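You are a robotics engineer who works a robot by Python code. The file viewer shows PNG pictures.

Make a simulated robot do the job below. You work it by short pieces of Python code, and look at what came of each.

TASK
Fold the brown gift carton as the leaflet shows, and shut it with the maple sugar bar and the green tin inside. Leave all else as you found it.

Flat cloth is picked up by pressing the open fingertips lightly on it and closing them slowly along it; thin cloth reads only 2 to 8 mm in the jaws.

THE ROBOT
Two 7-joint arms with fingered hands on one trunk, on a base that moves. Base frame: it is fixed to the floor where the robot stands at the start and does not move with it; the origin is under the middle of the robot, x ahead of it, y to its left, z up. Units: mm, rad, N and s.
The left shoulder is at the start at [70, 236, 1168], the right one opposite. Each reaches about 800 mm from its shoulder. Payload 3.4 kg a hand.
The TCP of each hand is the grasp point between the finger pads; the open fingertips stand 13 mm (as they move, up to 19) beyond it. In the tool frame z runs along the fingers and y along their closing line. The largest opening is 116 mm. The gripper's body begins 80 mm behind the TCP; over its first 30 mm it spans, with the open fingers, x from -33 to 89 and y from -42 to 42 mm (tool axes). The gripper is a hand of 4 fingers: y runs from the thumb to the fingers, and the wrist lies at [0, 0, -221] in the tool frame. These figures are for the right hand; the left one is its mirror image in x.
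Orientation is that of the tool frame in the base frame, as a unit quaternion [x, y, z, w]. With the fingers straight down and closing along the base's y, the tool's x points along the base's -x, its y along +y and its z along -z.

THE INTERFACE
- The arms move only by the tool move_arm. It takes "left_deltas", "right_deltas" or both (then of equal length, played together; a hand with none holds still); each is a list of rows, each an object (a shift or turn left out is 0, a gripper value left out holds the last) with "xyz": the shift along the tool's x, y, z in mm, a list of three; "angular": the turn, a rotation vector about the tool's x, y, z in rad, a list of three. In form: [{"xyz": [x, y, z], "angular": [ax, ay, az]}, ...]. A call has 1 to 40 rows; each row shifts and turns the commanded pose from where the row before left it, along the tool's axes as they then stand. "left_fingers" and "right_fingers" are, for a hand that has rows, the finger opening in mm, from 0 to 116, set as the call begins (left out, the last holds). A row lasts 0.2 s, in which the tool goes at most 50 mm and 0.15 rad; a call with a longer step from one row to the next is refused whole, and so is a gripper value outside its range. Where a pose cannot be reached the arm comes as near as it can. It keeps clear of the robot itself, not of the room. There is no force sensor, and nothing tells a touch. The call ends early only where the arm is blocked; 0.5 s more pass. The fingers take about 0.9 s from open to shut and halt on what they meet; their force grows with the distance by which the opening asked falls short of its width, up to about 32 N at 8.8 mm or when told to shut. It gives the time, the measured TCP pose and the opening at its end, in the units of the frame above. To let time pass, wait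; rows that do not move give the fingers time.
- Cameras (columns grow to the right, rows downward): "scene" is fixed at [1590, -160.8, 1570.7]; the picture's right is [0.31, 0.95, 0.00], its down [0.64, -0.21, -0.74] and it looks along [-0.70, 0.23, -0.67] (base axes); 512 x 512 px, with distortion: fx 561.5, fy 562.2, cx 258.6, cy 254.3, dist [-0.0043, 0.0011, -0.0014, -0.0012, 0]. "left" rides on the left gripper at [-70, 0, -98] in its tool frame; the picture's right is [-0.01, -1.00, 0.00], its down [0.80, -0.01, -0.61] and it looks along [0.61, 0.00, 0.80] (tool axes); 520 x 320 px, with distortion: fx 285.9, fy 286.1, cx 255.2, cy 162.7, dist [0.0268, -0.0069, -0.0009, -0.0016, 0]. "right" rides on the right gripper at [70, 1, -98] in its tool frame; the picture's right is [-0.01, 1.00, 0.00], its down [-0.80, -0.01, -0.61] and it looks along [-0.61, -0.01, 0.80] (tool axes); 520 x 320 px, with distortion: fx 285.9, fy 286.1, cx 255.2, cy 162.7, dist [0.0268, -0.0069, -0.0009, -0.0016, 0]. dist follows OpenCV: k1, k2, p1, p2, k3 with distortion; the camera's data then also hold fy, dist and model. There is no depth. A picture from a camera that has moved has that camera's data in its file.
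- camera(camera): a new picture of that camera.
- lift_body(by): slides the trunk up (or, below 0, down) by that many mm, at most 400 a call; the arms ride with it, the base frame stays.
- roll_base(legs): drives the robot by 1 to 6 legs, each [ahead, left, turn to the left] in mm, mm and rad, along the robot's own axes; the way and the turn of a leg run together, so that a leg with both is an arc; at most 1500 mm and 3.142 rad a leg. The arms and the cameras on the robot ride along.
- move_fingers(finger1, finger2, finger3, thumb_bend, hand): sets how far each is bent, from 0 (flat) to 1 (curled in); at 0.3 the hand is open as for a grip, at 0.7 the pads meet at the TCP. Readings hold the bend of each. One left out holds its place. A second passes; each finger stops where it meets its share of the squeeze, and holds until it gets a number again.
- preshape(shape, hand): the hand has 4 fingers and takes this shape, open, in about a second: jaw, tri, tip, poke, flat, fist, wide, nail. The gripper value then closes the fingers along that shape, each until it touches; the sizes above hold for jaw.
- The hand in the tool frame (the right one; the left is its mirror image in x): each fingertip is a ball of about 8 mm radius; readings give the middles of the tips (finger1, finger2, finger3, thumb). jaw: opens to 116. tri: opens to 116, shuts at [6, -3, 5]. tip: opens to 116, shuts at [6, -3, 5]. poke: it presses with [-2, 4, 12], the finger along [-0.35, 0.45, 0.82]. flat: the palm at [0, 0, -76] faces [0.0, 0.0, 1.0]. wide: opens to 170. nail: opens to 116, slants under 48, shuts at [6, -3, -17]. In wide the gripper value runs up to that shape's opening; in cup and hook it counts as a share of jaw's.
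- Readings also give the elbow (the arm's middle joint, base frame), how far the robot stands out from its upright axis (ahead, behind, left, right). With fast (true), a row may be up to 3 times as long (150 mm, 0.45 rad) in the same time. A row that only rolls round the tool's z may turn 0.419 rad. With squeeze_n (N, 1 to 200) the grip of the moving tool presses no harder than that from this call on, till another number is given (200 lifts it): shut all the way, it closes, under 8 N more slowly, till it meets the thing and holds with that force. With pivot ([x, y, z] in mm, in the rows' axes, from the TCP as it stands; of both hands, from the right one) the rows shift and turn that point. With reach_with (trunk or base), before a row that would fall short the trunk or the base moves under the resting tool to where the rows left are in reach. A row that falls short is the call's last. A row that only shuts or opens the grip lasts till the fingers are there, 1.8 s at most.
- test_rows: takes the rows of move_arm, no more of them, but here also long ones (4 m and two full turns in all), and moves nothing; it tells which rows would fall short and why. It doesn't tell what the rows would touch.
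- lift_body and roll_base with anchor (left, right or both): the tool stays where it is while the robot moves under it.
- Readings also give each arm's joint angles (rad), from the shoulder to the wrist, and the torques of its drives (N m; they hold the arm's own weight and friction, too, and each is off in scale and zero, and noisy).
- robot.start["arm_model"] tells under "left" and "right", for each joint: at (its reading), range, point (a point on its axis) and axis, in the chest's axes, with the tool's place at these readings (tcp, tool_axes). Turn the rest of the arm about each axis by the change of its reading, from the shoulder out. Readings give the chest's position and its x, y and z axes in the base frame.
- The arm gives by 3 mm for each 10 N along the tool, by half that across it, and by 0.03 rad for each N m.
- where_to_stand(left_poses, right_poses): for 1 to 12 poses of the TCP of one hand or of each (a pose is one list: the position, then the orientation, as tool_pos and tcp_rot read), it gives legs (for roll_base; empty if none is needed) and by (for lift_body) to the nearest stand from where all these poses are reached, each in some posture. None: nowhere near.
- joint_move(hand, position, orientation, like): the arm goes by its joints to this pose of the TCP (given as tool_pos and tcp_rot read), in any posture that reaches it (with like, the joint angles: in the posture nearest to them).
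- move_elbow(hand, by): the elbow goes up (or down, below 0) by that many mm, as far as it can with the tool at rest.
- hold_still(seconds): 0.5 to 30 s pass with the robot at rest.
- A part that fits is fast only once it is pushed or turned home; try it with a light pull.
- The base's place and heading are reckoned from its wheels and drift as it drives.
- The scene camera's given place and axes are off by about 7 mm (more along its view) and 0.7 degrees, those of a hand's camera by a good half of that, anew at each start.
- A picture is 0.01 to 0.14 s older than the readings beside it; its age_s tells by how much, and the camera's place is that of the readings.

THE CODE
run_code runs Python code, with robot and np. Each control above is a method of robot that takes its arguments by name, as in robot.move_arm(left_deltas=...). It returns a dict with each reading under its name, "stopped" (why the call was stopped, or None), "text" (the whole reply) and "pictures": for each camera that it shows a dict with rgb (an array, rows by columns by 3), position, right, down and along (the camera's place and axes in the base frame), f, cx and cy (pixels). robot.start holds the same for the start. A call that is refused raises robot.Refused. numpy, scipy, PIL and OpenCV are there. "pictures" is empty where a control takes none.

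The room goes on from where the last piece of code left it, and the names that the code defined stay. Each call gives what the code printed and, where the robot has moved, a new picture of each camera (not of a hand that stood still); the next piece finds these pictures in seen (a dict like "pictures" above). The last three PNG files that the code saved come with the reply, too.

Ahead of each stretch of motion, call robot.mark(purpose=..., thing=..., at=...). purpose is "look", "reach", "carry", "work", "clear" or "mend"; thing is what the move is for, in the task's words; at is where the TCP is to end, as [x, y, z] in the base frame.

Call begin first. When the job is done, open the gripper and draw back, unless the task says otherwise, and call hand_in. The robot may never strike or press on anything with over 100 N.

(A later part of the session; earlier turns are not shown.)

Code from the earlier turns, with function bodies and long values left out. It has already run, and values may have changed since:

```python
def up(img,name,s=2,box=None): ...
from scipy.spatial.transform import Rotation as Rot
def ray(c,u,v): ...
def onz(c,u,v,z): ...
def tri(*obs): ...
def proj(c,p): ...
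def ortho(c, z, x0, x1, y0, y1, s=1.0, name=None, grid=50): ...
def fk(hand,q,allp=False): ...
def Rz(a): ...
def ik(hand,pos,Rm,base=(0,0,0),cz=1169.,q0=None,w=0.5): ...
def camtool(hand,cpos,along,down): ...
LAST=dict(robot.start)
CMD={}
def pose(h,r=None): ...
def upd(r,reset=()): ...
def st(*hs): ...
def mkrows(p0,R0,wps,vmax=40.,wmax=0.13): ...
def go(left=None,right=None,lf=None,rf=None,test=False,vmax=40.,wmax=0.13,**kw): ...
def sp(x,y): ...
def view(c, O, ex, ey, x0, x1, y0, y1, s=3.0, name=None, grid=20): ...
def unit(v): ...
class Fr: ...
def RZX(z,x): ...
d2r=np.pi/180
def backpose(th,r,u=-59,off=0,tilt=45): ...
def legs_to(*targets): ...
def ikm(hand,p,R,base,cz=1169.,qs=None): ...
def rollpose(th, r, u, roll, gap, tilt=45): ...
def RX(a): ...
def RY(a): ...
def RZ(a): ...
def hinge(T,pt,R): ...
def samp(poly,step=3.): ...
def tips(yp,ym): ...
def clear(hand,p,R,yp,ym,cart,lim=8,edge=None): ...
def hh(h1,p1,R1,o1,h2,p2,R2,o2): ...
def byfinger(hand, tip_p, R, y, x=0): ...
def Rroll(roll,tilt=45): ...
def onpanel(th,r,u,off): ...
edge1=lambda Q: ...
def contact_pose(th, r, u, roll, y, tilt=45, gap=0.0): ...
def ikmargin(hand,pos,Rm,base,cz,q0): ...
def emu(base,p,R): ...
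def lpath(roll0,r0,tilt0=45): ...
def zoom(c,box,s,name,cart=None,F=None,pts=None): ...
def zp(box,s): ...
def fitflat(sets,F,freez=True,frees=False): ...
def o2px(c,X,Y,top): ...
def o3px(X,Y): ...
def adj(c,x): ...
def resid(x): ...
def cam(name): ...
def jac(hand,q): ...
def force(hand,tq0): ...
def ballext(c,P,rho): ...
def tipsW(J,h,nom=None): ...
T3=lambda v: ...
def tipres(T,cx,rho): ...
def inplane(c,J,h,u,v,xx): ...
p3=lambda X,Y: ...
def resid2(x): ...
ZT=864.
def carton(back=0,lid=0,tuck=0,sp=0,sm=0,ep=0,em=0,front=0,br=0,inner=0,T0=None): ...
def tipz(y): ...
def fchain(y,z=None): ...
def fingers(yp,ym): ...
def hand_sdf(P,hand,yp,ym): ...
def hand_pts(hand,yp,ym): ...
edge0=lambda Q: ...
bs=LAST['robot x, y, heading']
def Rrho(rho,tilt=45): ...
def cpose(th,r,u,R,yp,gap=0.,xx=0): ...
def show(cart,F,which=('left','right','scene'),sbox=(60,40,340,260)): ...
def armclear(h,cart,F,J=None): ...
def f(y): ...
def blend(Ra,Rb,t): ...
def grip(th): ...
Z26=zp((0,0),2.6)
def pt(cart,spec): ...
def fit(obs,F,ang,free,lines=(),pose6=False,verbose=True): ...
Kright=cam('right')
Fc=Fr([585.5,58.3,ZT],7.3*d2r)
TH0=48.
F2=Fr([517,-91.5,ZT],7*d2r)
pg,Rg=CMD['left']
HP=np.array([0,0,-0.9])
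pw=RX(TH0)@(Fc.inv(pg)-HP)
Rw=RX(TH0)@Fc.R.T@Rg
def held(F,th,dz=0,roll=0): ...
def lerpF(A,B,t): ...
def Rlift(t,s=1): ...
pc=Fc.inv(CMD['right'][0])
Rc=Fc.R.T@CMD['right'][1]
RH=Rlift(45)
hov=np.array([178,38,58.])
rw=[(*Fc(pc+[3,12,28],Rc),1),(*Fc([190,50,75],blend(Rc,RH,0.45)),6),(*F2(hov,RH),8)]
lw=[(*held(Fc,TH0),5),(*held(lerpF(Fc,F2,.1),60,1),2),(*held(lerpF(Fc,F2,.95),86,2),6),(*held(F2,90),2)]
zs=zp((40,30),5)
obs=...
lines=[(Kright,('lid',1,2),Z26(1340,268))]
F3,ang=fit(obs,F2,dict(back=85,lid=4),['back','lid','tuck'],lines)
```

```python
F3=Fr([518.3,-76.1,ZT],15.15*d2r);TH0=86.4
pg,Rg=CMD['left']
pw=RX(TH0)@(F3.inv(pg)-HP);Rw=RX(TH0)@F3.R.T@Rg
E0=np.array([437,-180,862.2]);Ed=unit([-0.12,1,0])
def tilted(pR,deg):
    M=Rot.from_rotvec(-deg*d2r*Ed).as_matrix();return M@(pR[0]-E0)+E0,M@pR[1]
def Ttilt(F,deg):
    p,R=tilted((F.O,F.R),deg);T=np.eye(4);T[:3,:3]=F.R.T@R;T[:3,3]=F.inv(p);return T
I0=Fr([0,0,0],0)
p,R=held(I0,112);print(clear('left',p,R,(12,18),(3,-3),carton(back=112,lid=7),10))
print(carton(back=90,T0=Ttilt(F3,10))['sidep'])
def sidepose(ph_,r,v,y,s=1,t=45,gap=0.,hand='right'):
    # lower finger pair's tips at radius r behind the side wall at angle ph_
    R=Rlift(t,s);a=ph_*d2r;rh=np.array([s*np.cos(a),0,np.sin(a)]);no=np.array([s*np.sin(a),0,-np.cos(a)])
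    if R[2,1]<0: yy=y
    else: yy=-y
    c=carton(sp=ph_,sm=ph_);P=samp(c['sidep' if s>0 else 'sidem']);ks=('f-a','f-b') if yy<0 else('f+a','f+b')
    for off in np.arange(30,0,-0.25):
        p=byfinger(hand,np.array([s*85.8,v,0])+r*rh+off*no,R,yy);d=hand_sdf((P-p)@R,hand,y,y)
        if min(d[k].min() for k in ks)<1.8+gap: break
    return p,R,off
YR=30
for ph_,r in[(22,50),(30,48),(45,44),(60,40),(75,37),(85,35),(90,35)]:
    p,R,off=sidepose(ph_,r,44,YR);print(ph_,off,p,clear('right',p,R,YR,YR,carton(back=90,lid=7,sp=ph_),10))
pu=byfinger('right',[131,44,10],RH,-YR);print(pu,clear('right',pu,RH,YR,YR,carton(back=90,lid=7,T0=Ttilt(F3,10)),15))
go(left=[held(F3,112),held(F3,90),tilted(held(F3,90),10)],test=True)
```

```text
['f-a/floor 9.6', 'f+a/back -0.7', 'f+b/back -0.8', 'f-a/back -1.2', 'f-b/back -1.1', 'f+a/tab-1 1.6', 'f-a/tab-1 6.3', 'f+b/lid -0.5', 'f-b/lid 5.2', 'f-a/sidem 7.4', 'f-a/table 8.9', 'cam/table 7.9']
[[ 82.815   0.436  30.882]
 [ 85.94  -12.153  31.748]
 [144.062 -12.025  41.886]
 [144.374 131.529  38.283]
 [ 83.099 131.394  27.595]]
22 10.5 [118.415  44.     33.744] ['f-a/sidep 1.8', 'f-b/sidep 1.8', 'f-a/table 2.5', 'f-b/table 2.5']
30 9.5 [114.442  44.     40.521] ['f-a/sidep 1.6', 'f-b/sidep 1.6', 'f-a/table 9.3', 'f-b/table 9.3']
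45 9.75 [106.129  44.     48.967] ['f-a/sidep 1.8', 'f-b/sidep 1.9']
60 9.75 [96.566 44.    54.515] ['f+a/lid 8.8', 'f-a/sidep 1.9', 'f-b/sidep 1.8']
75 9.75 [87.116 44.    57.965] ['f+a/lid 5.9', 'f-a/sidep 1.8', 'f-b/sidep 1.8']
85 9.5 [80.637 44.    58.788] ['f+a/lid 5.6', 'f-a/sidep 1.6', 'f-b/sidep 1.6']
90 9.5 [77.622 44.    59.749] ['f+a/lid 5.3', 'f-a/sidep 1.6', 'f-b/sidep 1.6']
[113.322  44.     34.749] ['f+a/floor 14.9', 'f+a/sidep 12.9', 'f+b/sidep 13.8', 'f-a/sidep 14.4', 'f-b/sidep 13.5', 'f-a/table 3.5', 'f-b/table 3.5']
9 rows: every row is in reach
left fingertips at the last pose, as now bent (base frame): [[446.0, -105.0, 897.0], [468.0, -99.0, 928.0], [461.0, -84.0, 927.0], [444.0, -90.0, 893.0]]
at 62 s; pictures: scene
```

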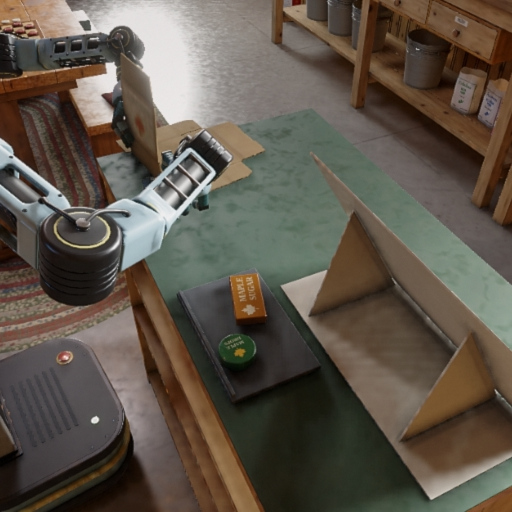

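```python
go(left=[(*held(F3,100),2),(*held(F3,112),2),(*held(F3,101),2),(*held(F3,90),2)],right=[(*F3(np.array([160,44,50.]),RH),4)],rf=44);st();print(LAST['left_fingertips'],LAST['right_fingertips'])
show(carton(back=90,lid=7),F3,sbox=(40,30,320,260))
```

```text
left pos [459.6 -85.  906.1] err [ 2.39  -0.892  1.102] rot err [-0.    -0.002 -0.003] w 0.3 
   q [0.833, 0.614, -0.888, 1.529, -1.332, 1.517, 0.717] tq [11.03, 1.38, 4.5, 3.37, 0.3, -0.04, 0.18]
right pos [662.1   9.1 913.3] err [ 0.86   0.914 -0.7  ] rot err [-0.003  0.005 -0.003] w 43.8 
   q [0.897, 1.033, -1.018, 1.689, -1.189, 1.182, 1.976] tq [11.3, 3.28, 5.82, 1.59, 0.51, -0.15, -0.07]
base [625.6, -491.0, 1.826] chest [625.3, -490.4, 1171.6] t 64.6
[[-19.3, 13.1, 7.1], [19.5, 18.5, 6.4], [19.2, 3.5, -0.7], [-18.1, -1.6, 3.3]] [[18.3, 29.7, 5.0], [-19.1, 29.5, 5.0], [-19.1, -30.3, 5.5], [18.9, -29.9, 3.9]]
at 65 s; pictures: scene, right, left, zleft.png, zright.png, zscene.png
```

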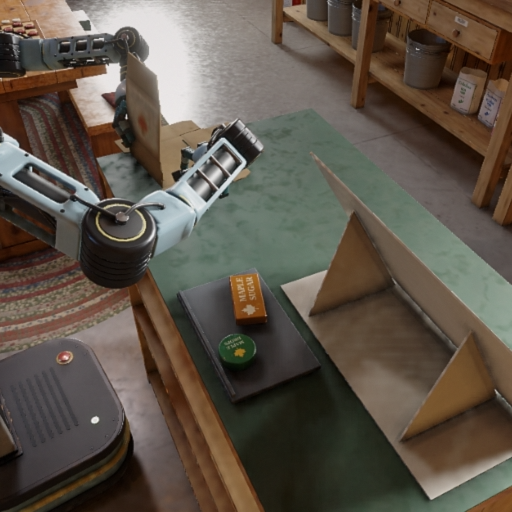

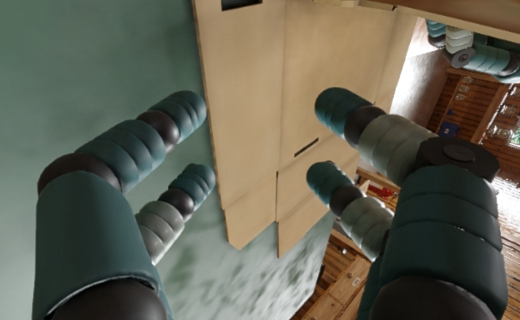

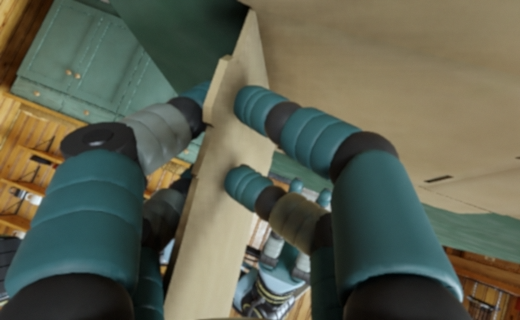

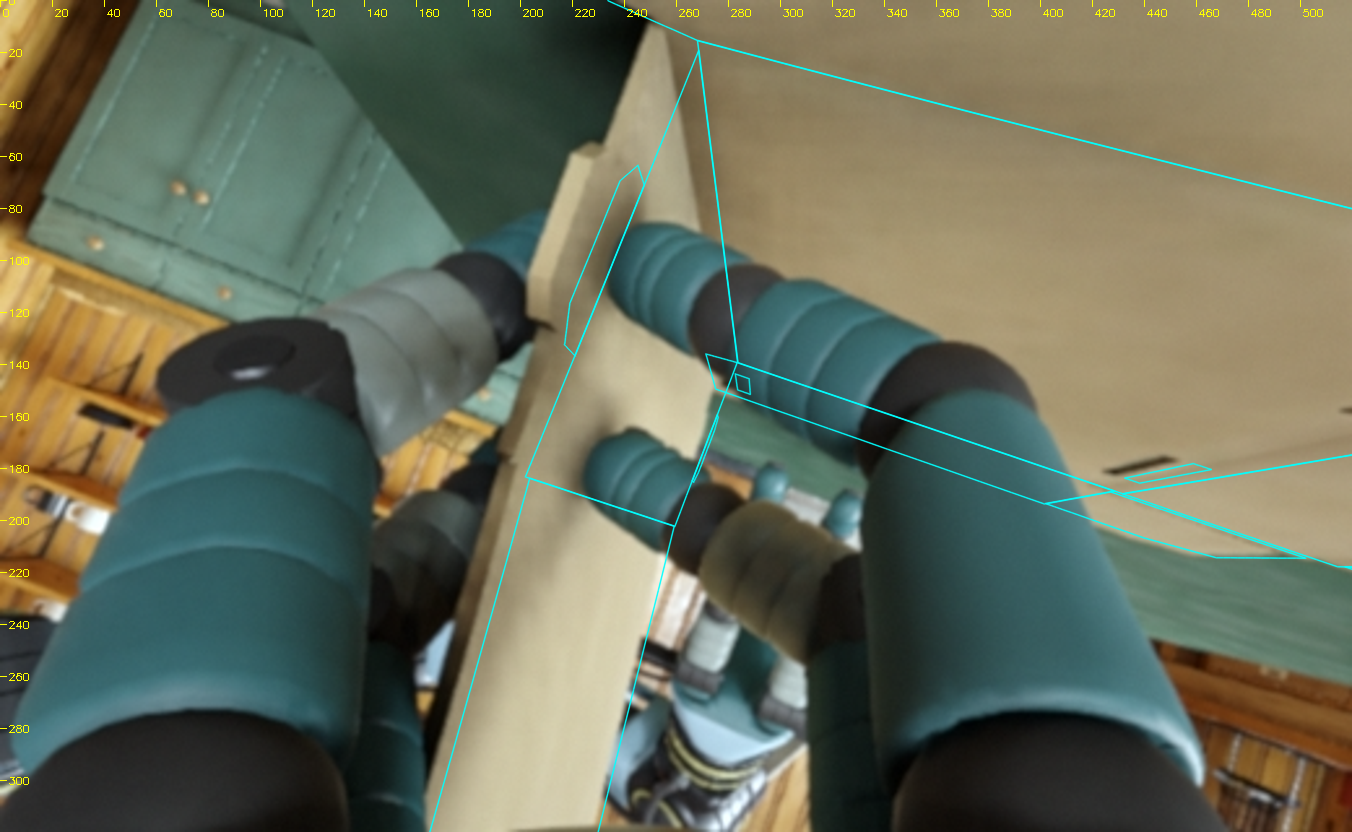

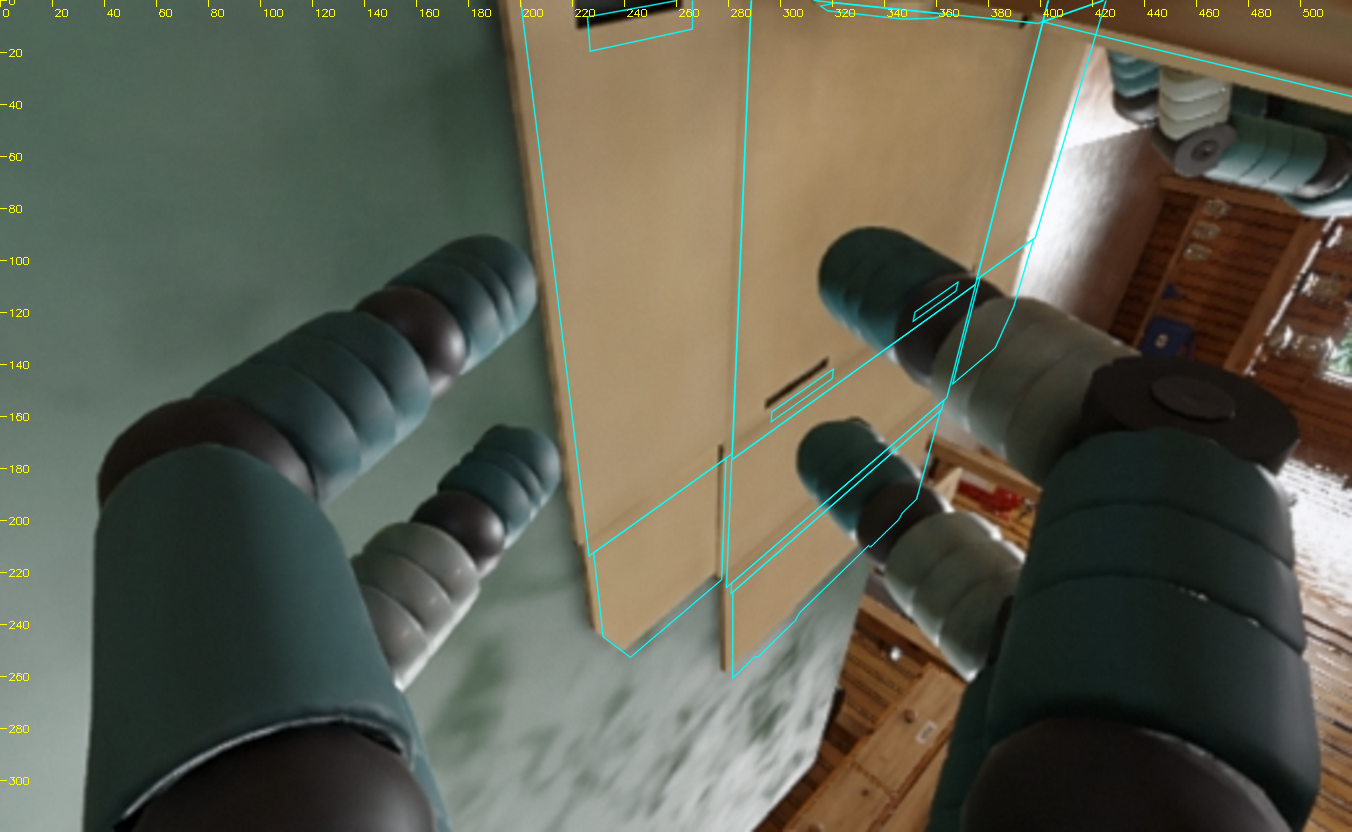

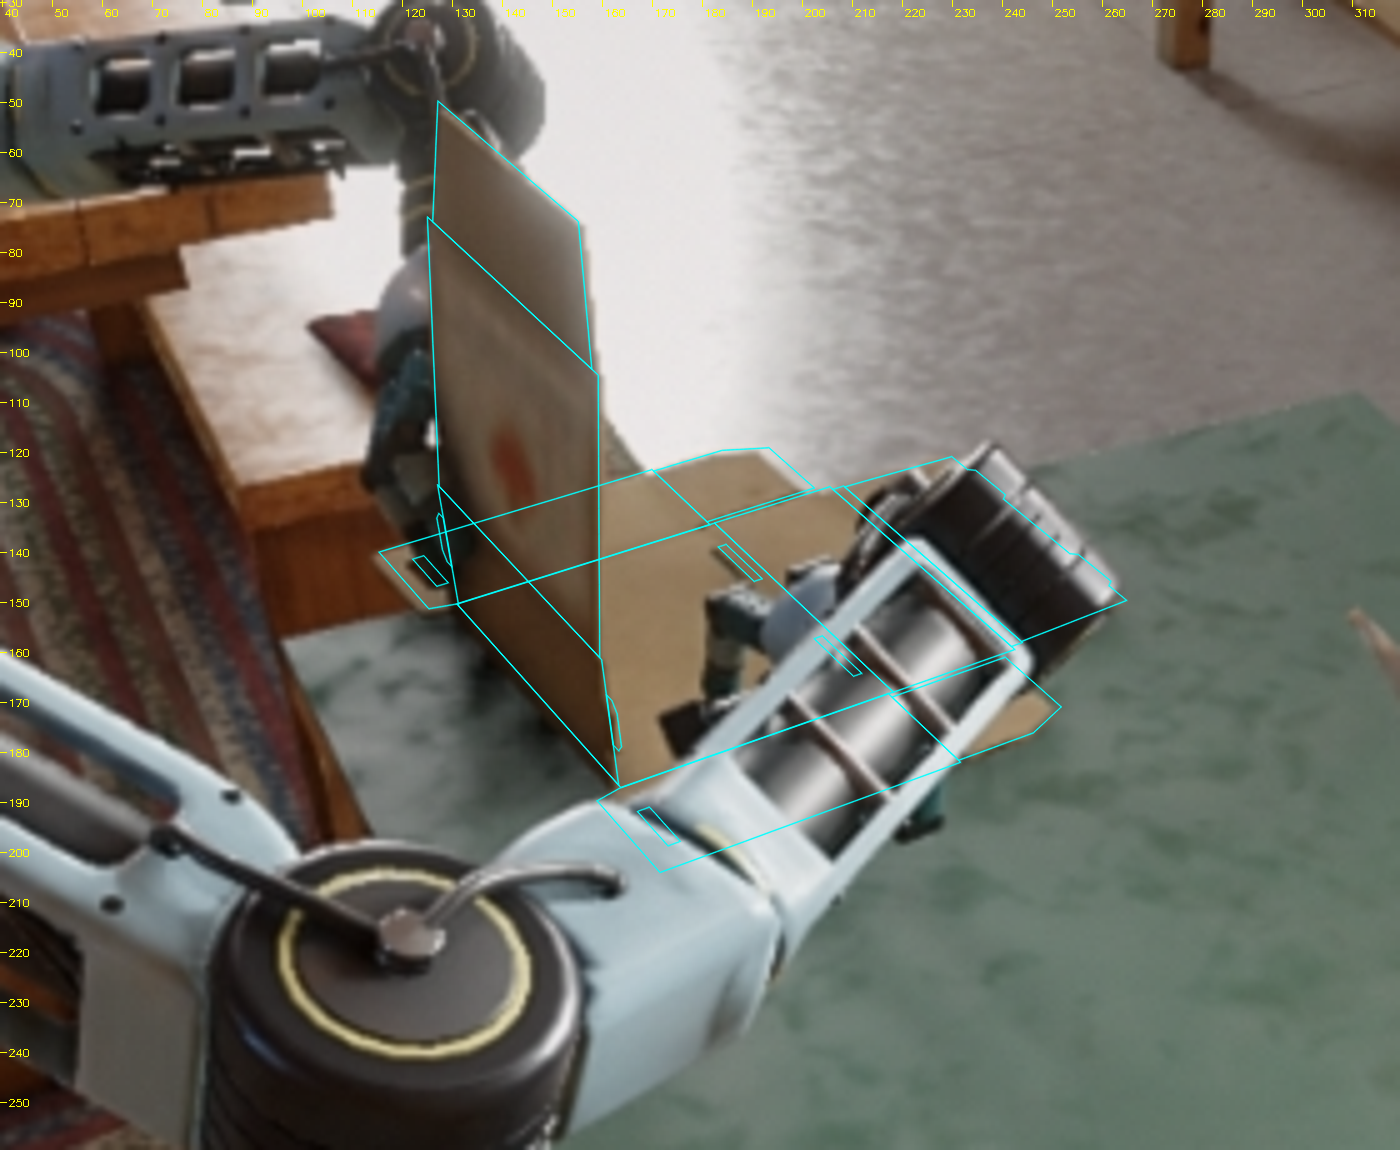

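```python
obs=[(Kright,('slotp',2),Z26(577,29)),(Kright,('sidep',3),Z26(581,543)),(Kright,('fslot1',1,2),Z26(767,405)),(Kright,('fslot1',0,3),Z26(828,361)),(Kright,('inner',2),Z26(725,670)),(Kright,('back',2),Z26(1020,28)),(Kright,('earp',4),Z26(717,580)),
(Kscene,('tuck',3),zs(440,103)),(Kscene,('tuck',2),zs(583,225)),(Kscene,('lid',2),zs(603,375)),(Kscene,('earm',3),zs(765,447)),
(Kleft,('fslot1',1,2),Z26(1106,472)),(Kleft,('fslot1',0,3),Z26(1175,459)),(Kleft,('back',0),Z26(663,22)),(Kleft,('tab-1',5),Z26(553,328))]
lines=[(Kright,('lid',1,2),Z26(1340,110))]
F3,ang=fit(obs,F3,dict(back=90,lid=7),['back','lid'],lines)
TH0=ang['back'];pg,Rg=CMD['left'];pw=RX(TH0)@(F3.inv(pg)-HP);Rw=RX(TH0)@F3.R.T@Rg
```

```text
O [522.462 -80.956 864.   ] deg 15.67 {'back': 94.8, 'lid': 2.9}  res [-0.3 -1.4  0.8  1.7  0.8  0.4  1.4  0.5  2.7  0.4  3.7 -0.6  1.  -3.2  0.4  0.1  0.6 -0.3  0.3  0.4 -1.6  1.   2.1  1.   0.1  0.1 -2.2 11.3  3.3
  9.6  1.3]
at 65 s; pictures: none, as the robot has not moved
```

```python
TH0=92.5;F3=Fr([521.8,-80.0,ZT],15.6*d2r);pw=RX(TH0)@(F3.inv(pg)-HP);Rw=RX(TH0)@F3.R.T@Rg
robot.mark(purpose='work',thing='carton right side wall',at=[float(x) for x in F3.p(sidepose(90,35,44,YR)[0])])
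pu=byfinger('right',[131,44,10.5],RH,-YR)
go(left=[(*tilted(held(F3,91.5),10),3)],right=[(*F3(pu+[45,0,6],RH),3)]);st()
show(carton(back=91.5,lid=6,T0=Ttilt(F3,10)),F3,sbox=(40,30,320,260))
```

```text
left pos [451.2 -87.2 910.2] err [ 1.688 -1.439  0.14 ] rot err [ 0.001  0.006 -0.008] w 0.2 
   q [0.75, 0.641, -0.817, 1.499, -1.222, 1.496, 0.571] tq [10.53, 2.19, 5.13, 4.25, 0.83, -0.14, 0.22]
right pos [662.9   4.9 906.1] err [ 0.442 -0.055  0.851] rot err [0.006 0.003 0.002] w 43.8 
   q [0.881, 1.037, -1.025, 1.696, -1.196, 1.166, 1.958] tq [10.78, 3.83, 5.83, 1.97, 0.51, -0.25, -0.05]
base [625.6, -491.0, 1.826] chest [625.1, -490.2, 1171.6] t 66.2
at 66 s; pictures: scene, right, left, zleft.png, zright.png, zscene.png
```

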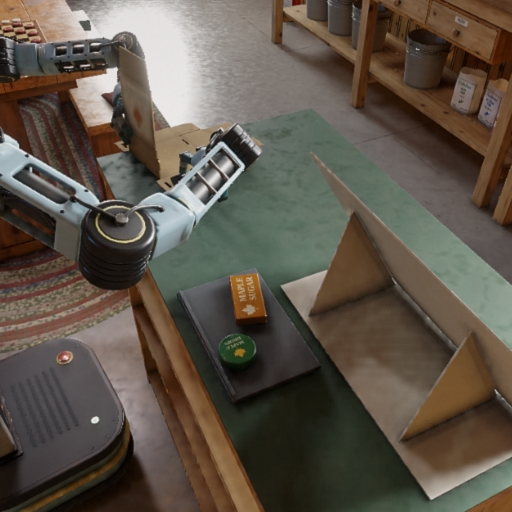

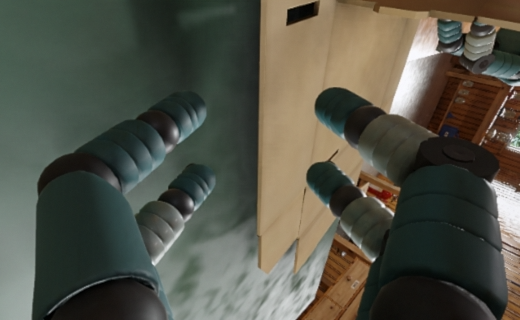

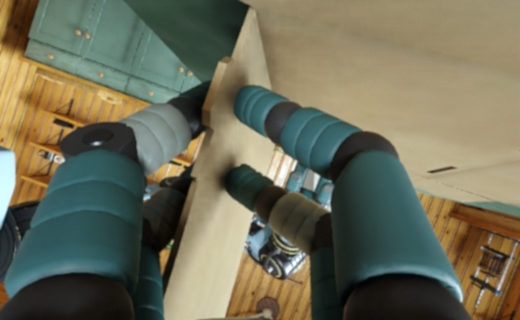

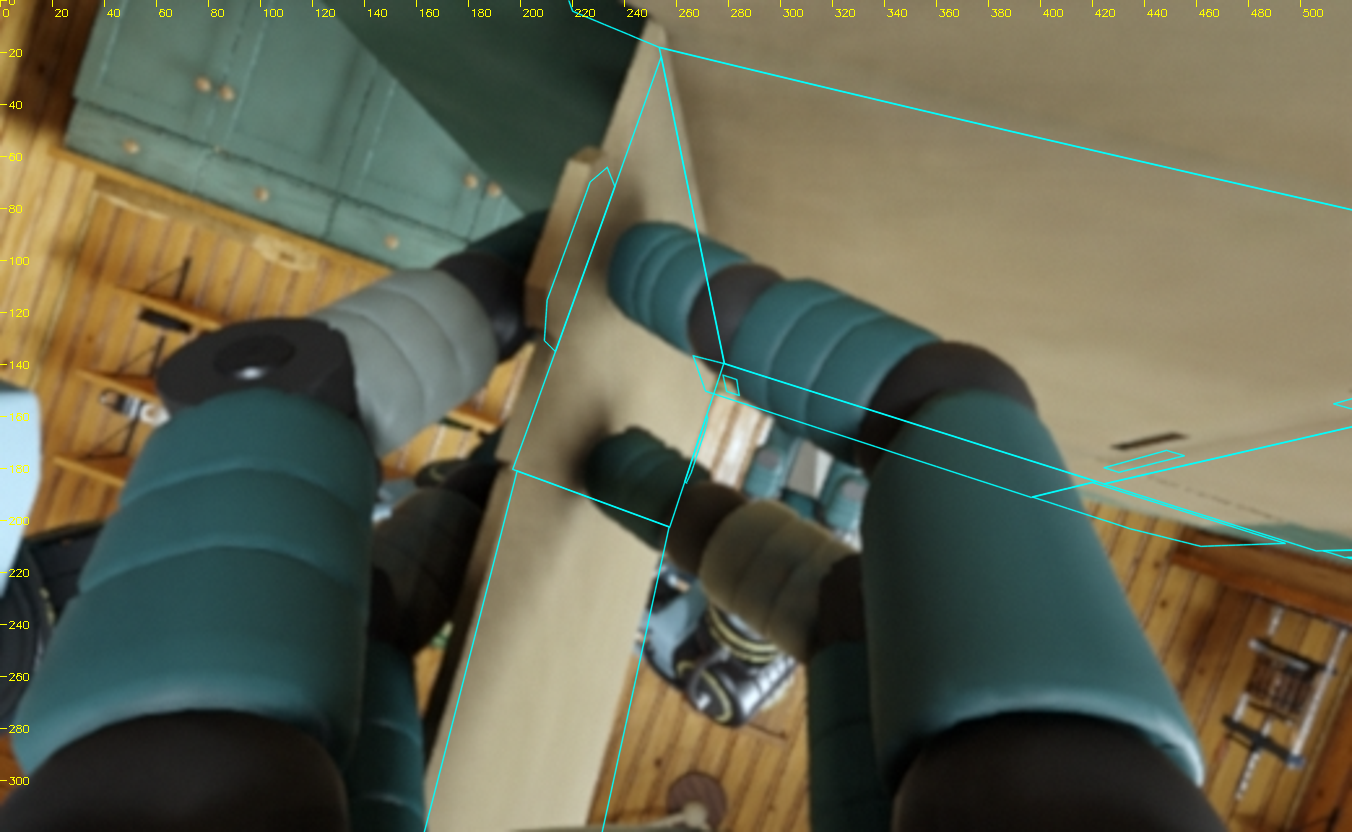

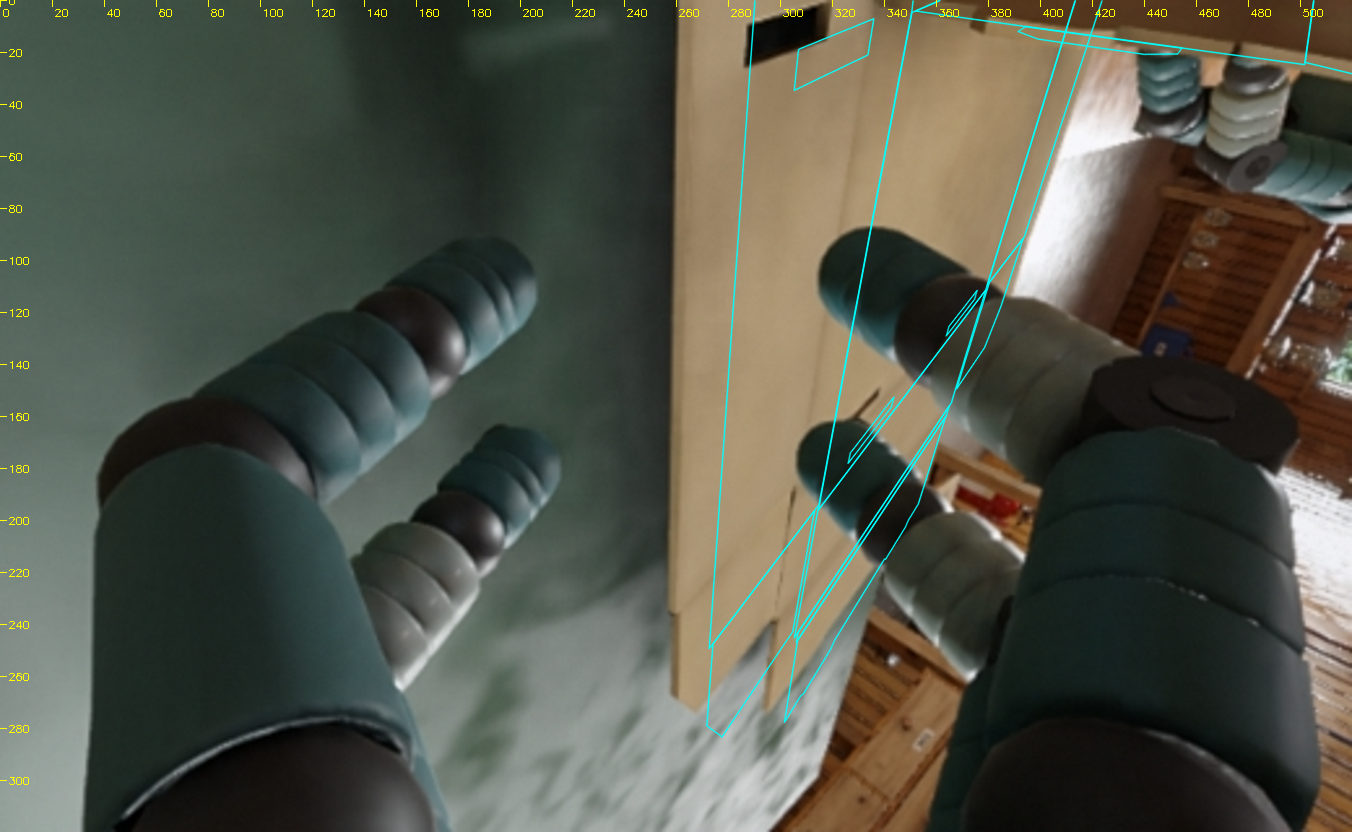

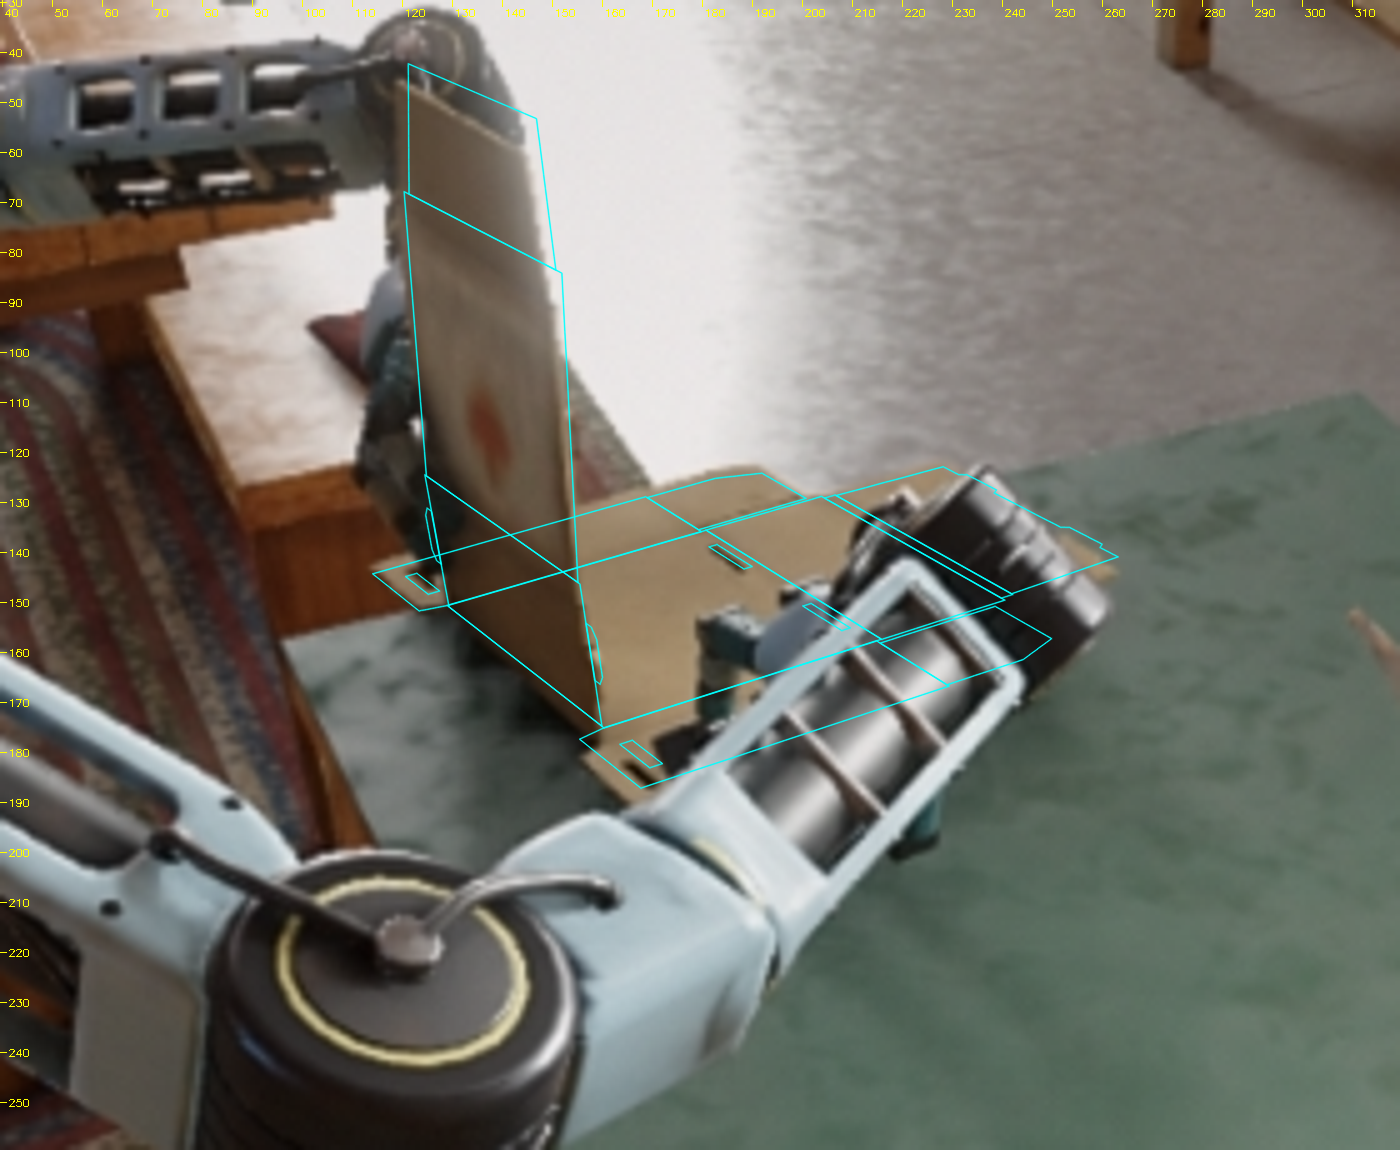

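```python
obs=[(Kright,('slotp',2),Z26(745,67)),(Kright,('slotp',3),Z26(827,36)),(Kright,('sidep',3),Z26(678,612)),(Kright,('earp',2),Z26(677,693)),(Kright,('earp',3),Z26(698,712)),(Kright,('fslot1',0,3),Z26(879,390)),(Kright,('inner',2),Z26(772,708)),(Kright,('earp',4),Z26(770,623)),
(Kscene,('tuck',3),zs(398,80)),(Kscene,('tuck',2),zs(525,152)),(Kscene,('earm',3),zs(760,464)),(Kscene,('slotp',0,2),zs(645,770)),(Kscene,('sidep',1),zs(583,757)),
(Kleft,('fslot1',1,2),Z26(1113,447)),(Kleft,('fslot1',0,3),Z26(1187,435))]
Ft,at,Tt=fit(obs,F3,dict(back=92,lid=6),['back'],pose6=True)
c=carton(**at,T0=Tt);print(np.array([F3.inv(Ft.p(q)) for q in c['sidep']]))
cc={k:np.array([F3.inv(Ft.p(q)) for q in v]) for k,v in c.items()}
print(clear('right',pu,RH,YR,YR,cc,15))
```

```text
O [517.092 -81.044 864.   ] deg 14.92 {'back': 89.6, 'lid': 6.0} [-1.088 -6.931 11.6  ] res [-0.5 -0.7  0.1  0.6 -0.4  1.3  0.5  1.1 -0.4 -0.5  0.7  1.  -0.5  0.6  1.9 -3.1 -0.3 -1.6 -0.  -0.9  0.3  0.  -1.4  0.9 -1.2 -0.2  2.4 -0.4 -0.8
 -1.2]
[[ 80.354  -0.548  21.952]
 [ 83.382 -13.175  22.578]
 [141.948 -13.731  29.696]
 [143.643 129.833  26.968]
 [ 81.9   130.419  19.464]]
['f-a/sidep 3.8', 'f-b/sidep 3.0', 'f-a/table 4.0', 'f-b/table 4.0']
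at 66 s; pictures: none, as the robot has not moved
```

```python
F4=Fr([520.5,-81.0,ZT],15.2*d2r)
rw=[(*F4(pu+[14,0,0],RH),1),(*F4(pu,RH),1),(*F4(*sidepose(30,48,44,YR)[:2]),3)]+[(*F4(*sidepose(a,r_,44,YR)[:2]),2) for a,r_ in[(45,44),(58,40),(70,37)]]
lw=[(*CMD['left'],2),(*tilted(held(F3,91.5),-1.5),3)]
go(left=lw,right=rw);st();print(LAST['left_fingertips'],LAST['right_fingertips'])
show(carton(back=91,lid=6,sp=70),F4,sbox=(40,30,320,260))
```

```text
left pos [459.5 -86.8 906.4] err [ 0.985 -2.119  2.016] rot err [0.002 0.    0.001] w 0.2 
   q [0.838, 0.63, -0.901, 1.569, -1.356, 1.501, 0.744] tq [11.36, -0.13, 4.58, 4.22, 0.57, -0.47, 0.2]
right pos [597.4 -13.1 921.2] err [1.644 1.858 1.017] rot err [ 0.004 -0.003  0.002] w 32.4 
   q [0.949, 0.913, -1.072, 1.768, -1.318, 1.115, 2.18] tq [11.68, 0.26, 5.95, 3.16, 1.04, -0.77, -0.04]
base [625.6, -491.0, 1.826] chest [623.7, -490.4, 1170.6] t 69.0
[[-19.0, 13.9, 7.1], [19.5, 18.5, 6.4], [19.2, 3.5, -0.7], [-17.8, -0.9, 2.8]] [[19.4, 21.3, 3.8], [-19.0, 20.2, 4.3], [-18.5, -24.9, 5.0], [18.5, -25.1, 4.9]]
at 69 s; pictures: scene, right, left, zleft.png, zright.png, zscene.png
```

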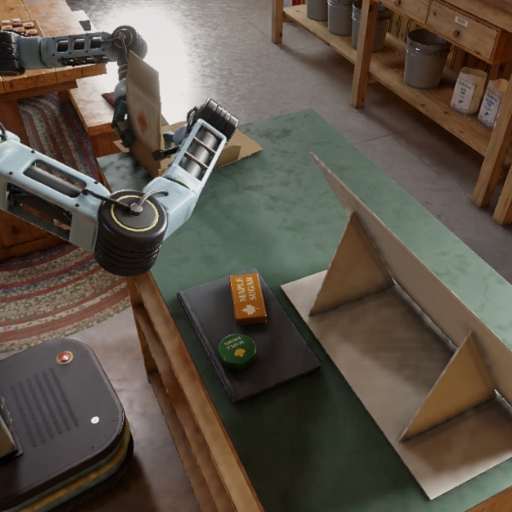

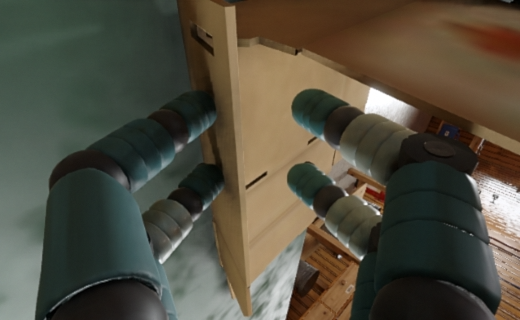

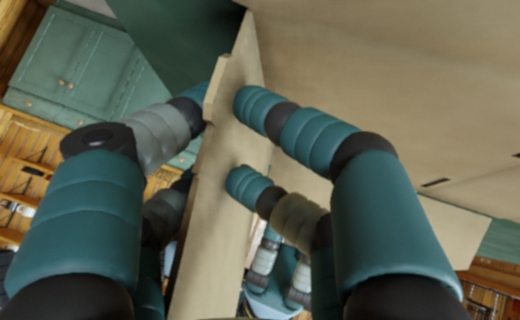

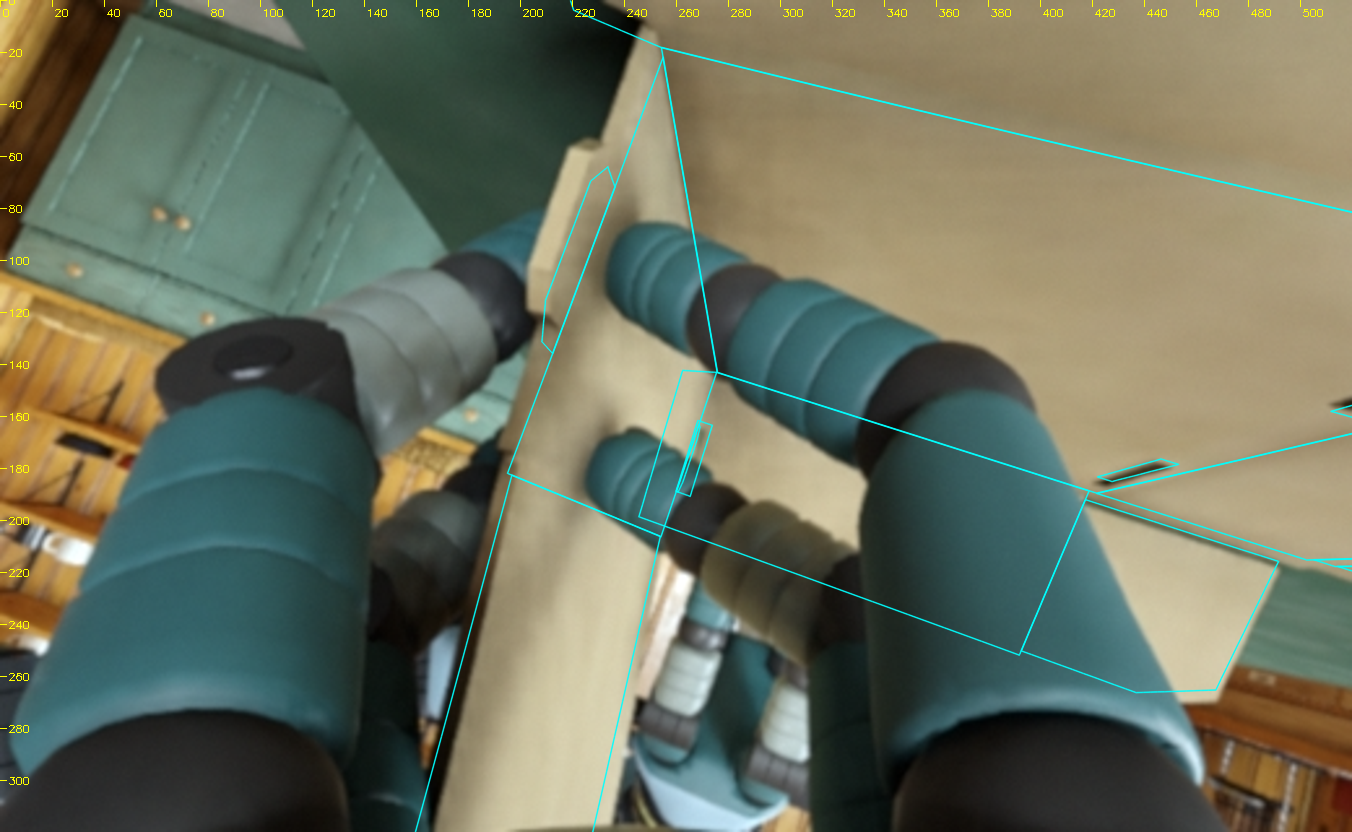

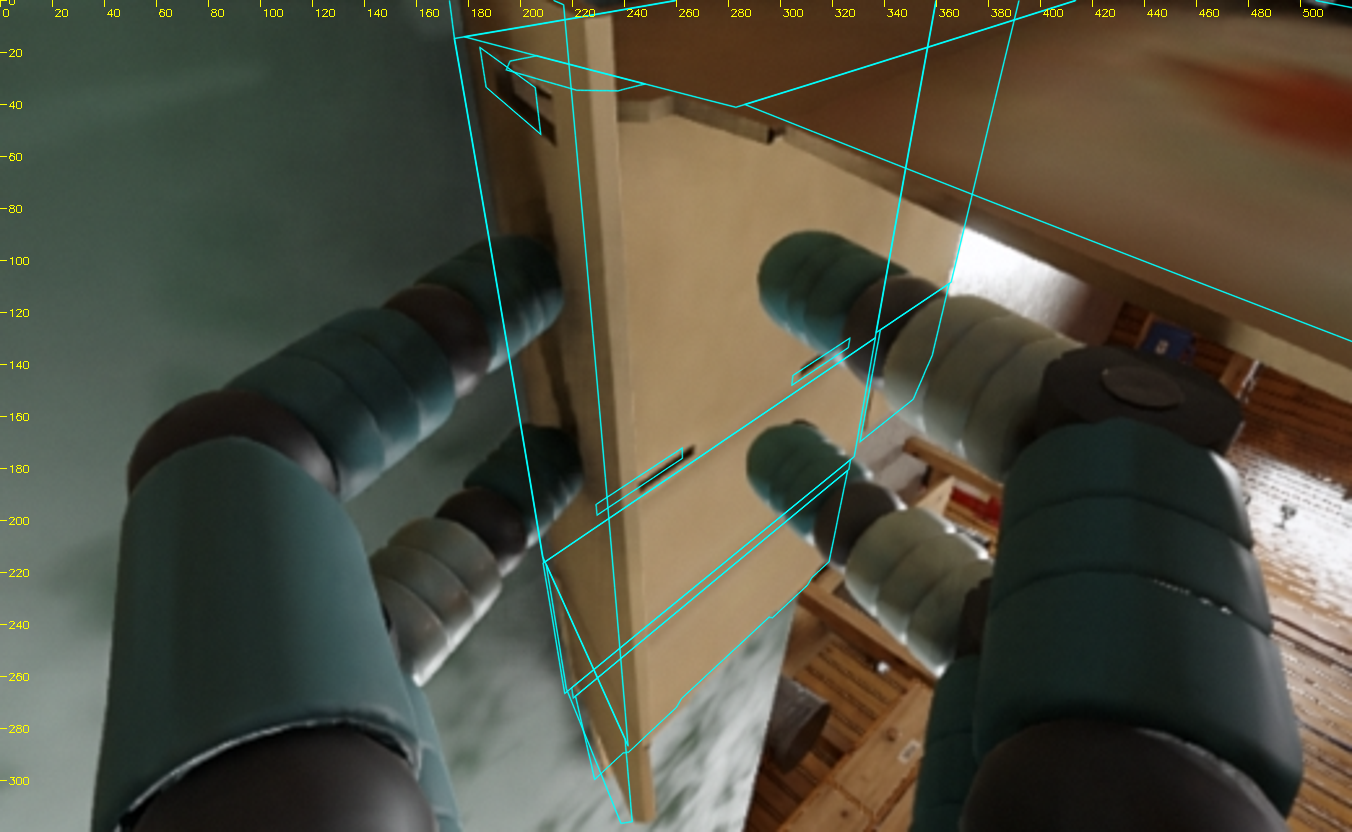

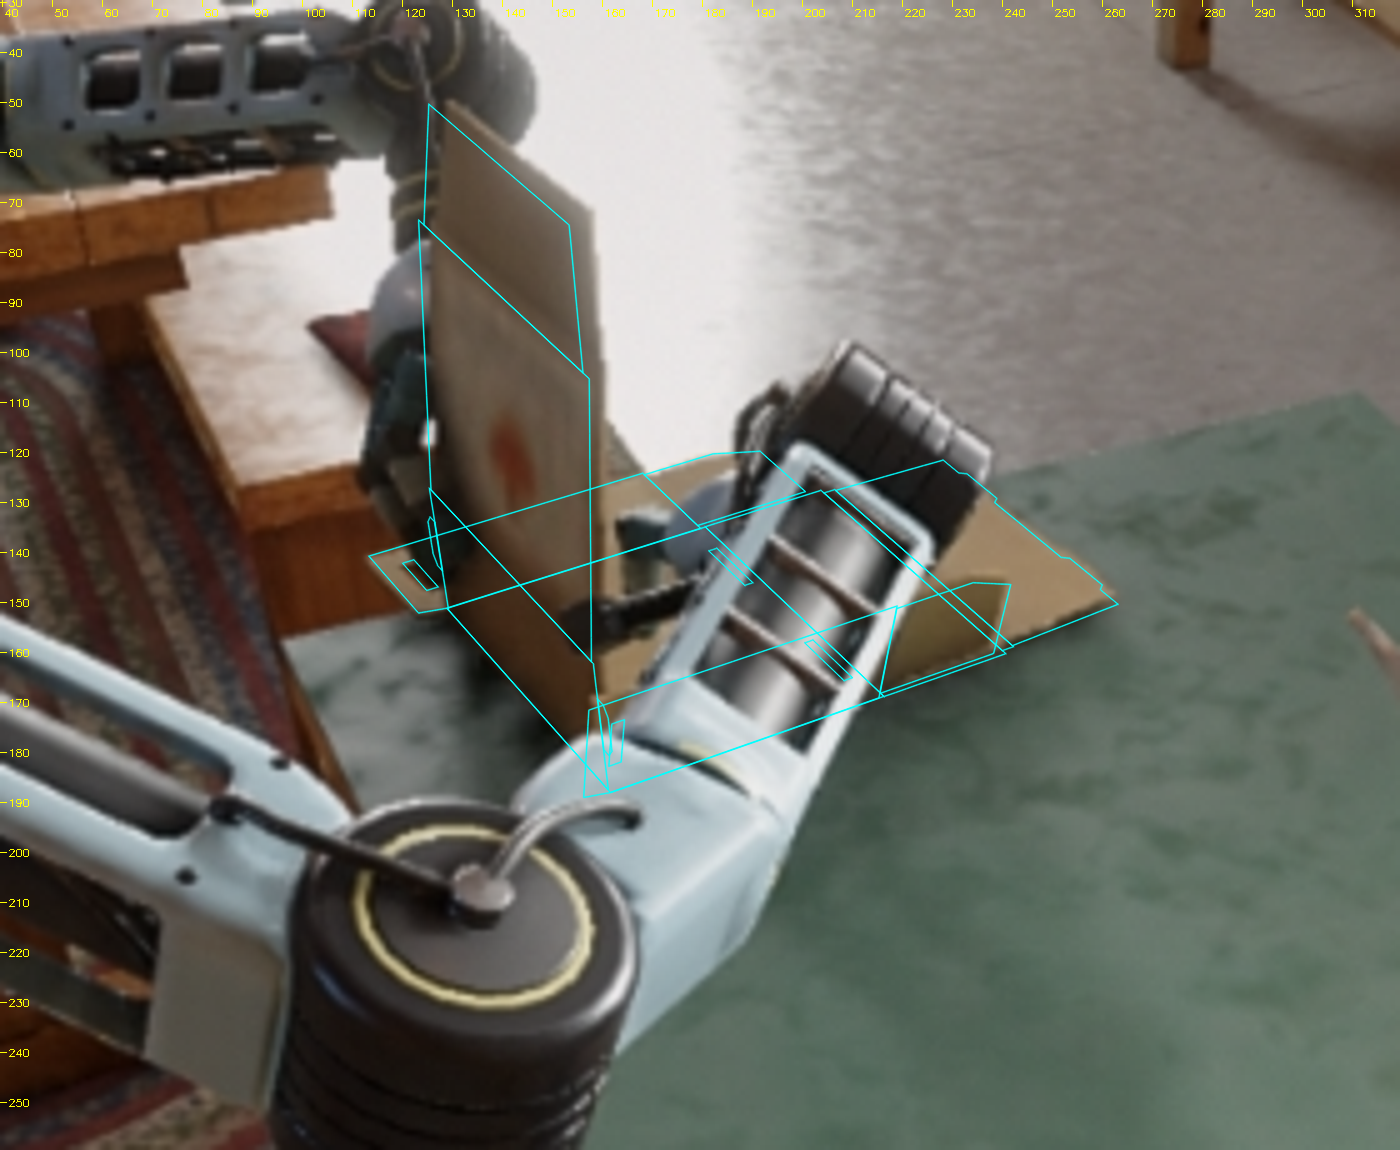

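```python
g=dict(Kright);g['rgb']=np.clip(255*(Kright['rgb']/255.)**0.55*1.15,0,255).astype(np.uint8)
_=zoom(g,(170,0,310,80),10,'z1.png')
```

```text
at 69 s; pictures: z1.png
```

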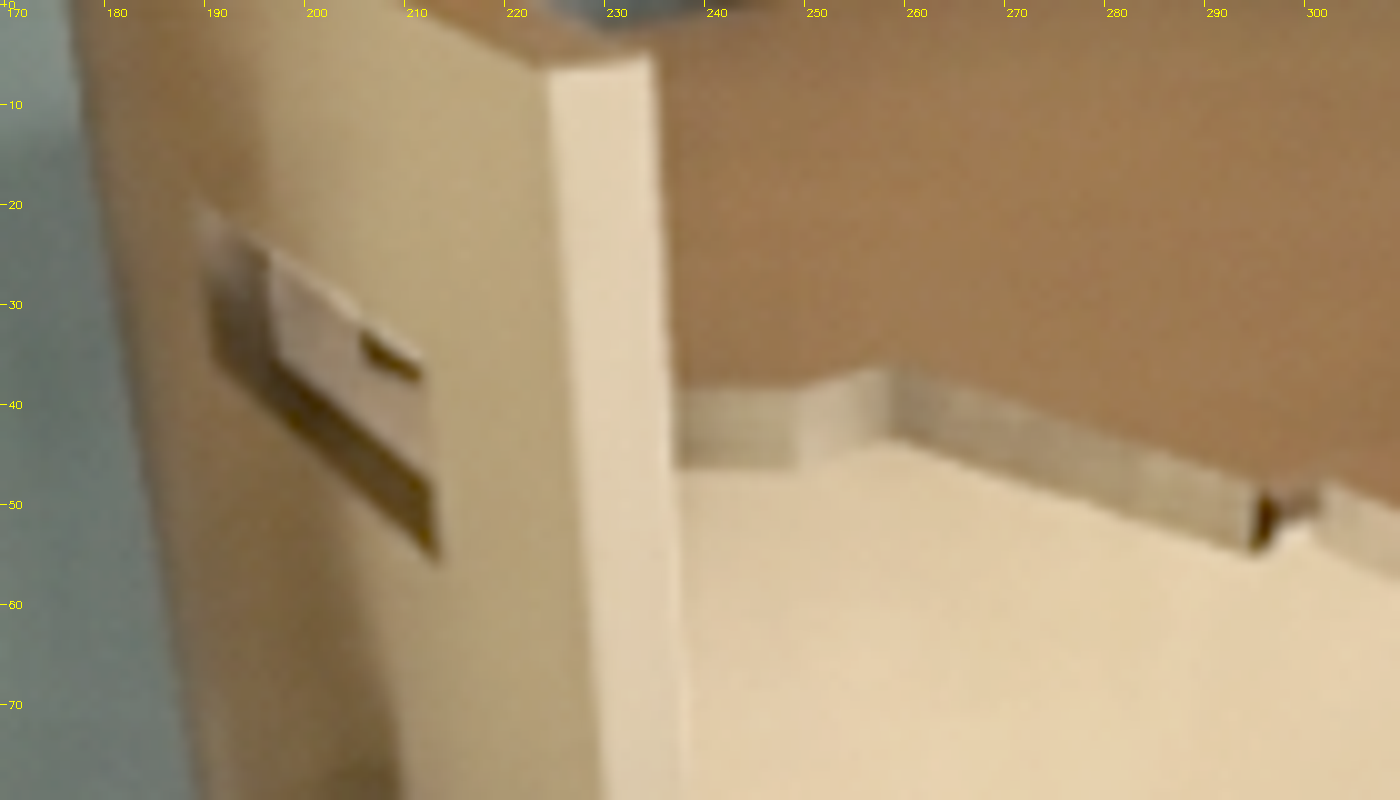

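```python
tqR=np.array(LAST['right_joint torques']);pc=F4.inv(CMD['right'][0])
go(right=[(*F4(pc+[-10,0,1],RH),3)]);st();print(force('right',tqR),LAST['left_fingertips'],LAST['right_fingertips'])
def gam(c,p=0.6): g=dict(c);g['rgb']=np.clip(255*(c['rgb']/255.)**p*1.1,0,255).astype(np.uint8);return g
Kright=cam('right');_=zoom(gam(Kright),(160,0,320,90),9,'z1.png')
```

```text
left pos [459.3 -87.  906. ] err [ 0.785 -2.319  1.616] rot err [0.003 0.003 0.002] w 0.2 
   q [0.84, 0.63, -0.902, 1.569, -1.36, 1.503, 0.745] tq [11.53, -0.05, 5.05, 4.2, 0.86, -0.76, 0.18]
right pos [587.7 -16.8 922.3] err [1.594 0.78  1.117] rot err [ 0.002 -0.002  0.001] w 34.1 
   q [0.956, 0.89, -1.08, 1.772, -1.335, 1.11, 2.206] tq [11.98, -0.01, 5.58, 3.23, 1.04, -0.72, -0.06]
base [625.6, -491.0, 1.826] chest [623.7, -490.4, 1170.6] t 70.2
[0.226 0.219 0.146] [[-19.0, 13.9, 7.1], [19.5, 18.5, 6.4], [19.2, 3.5, -0.7], [-17.8, -0.9, 2.8]] [[19.3, 22.7, 4.3], [-19.1, 23.2, 3.7], [-18.7, -26.8, 5.1], [19.2, -26.4, 4.9]]
at 70 s; pictures: scene, right, z1.png
```

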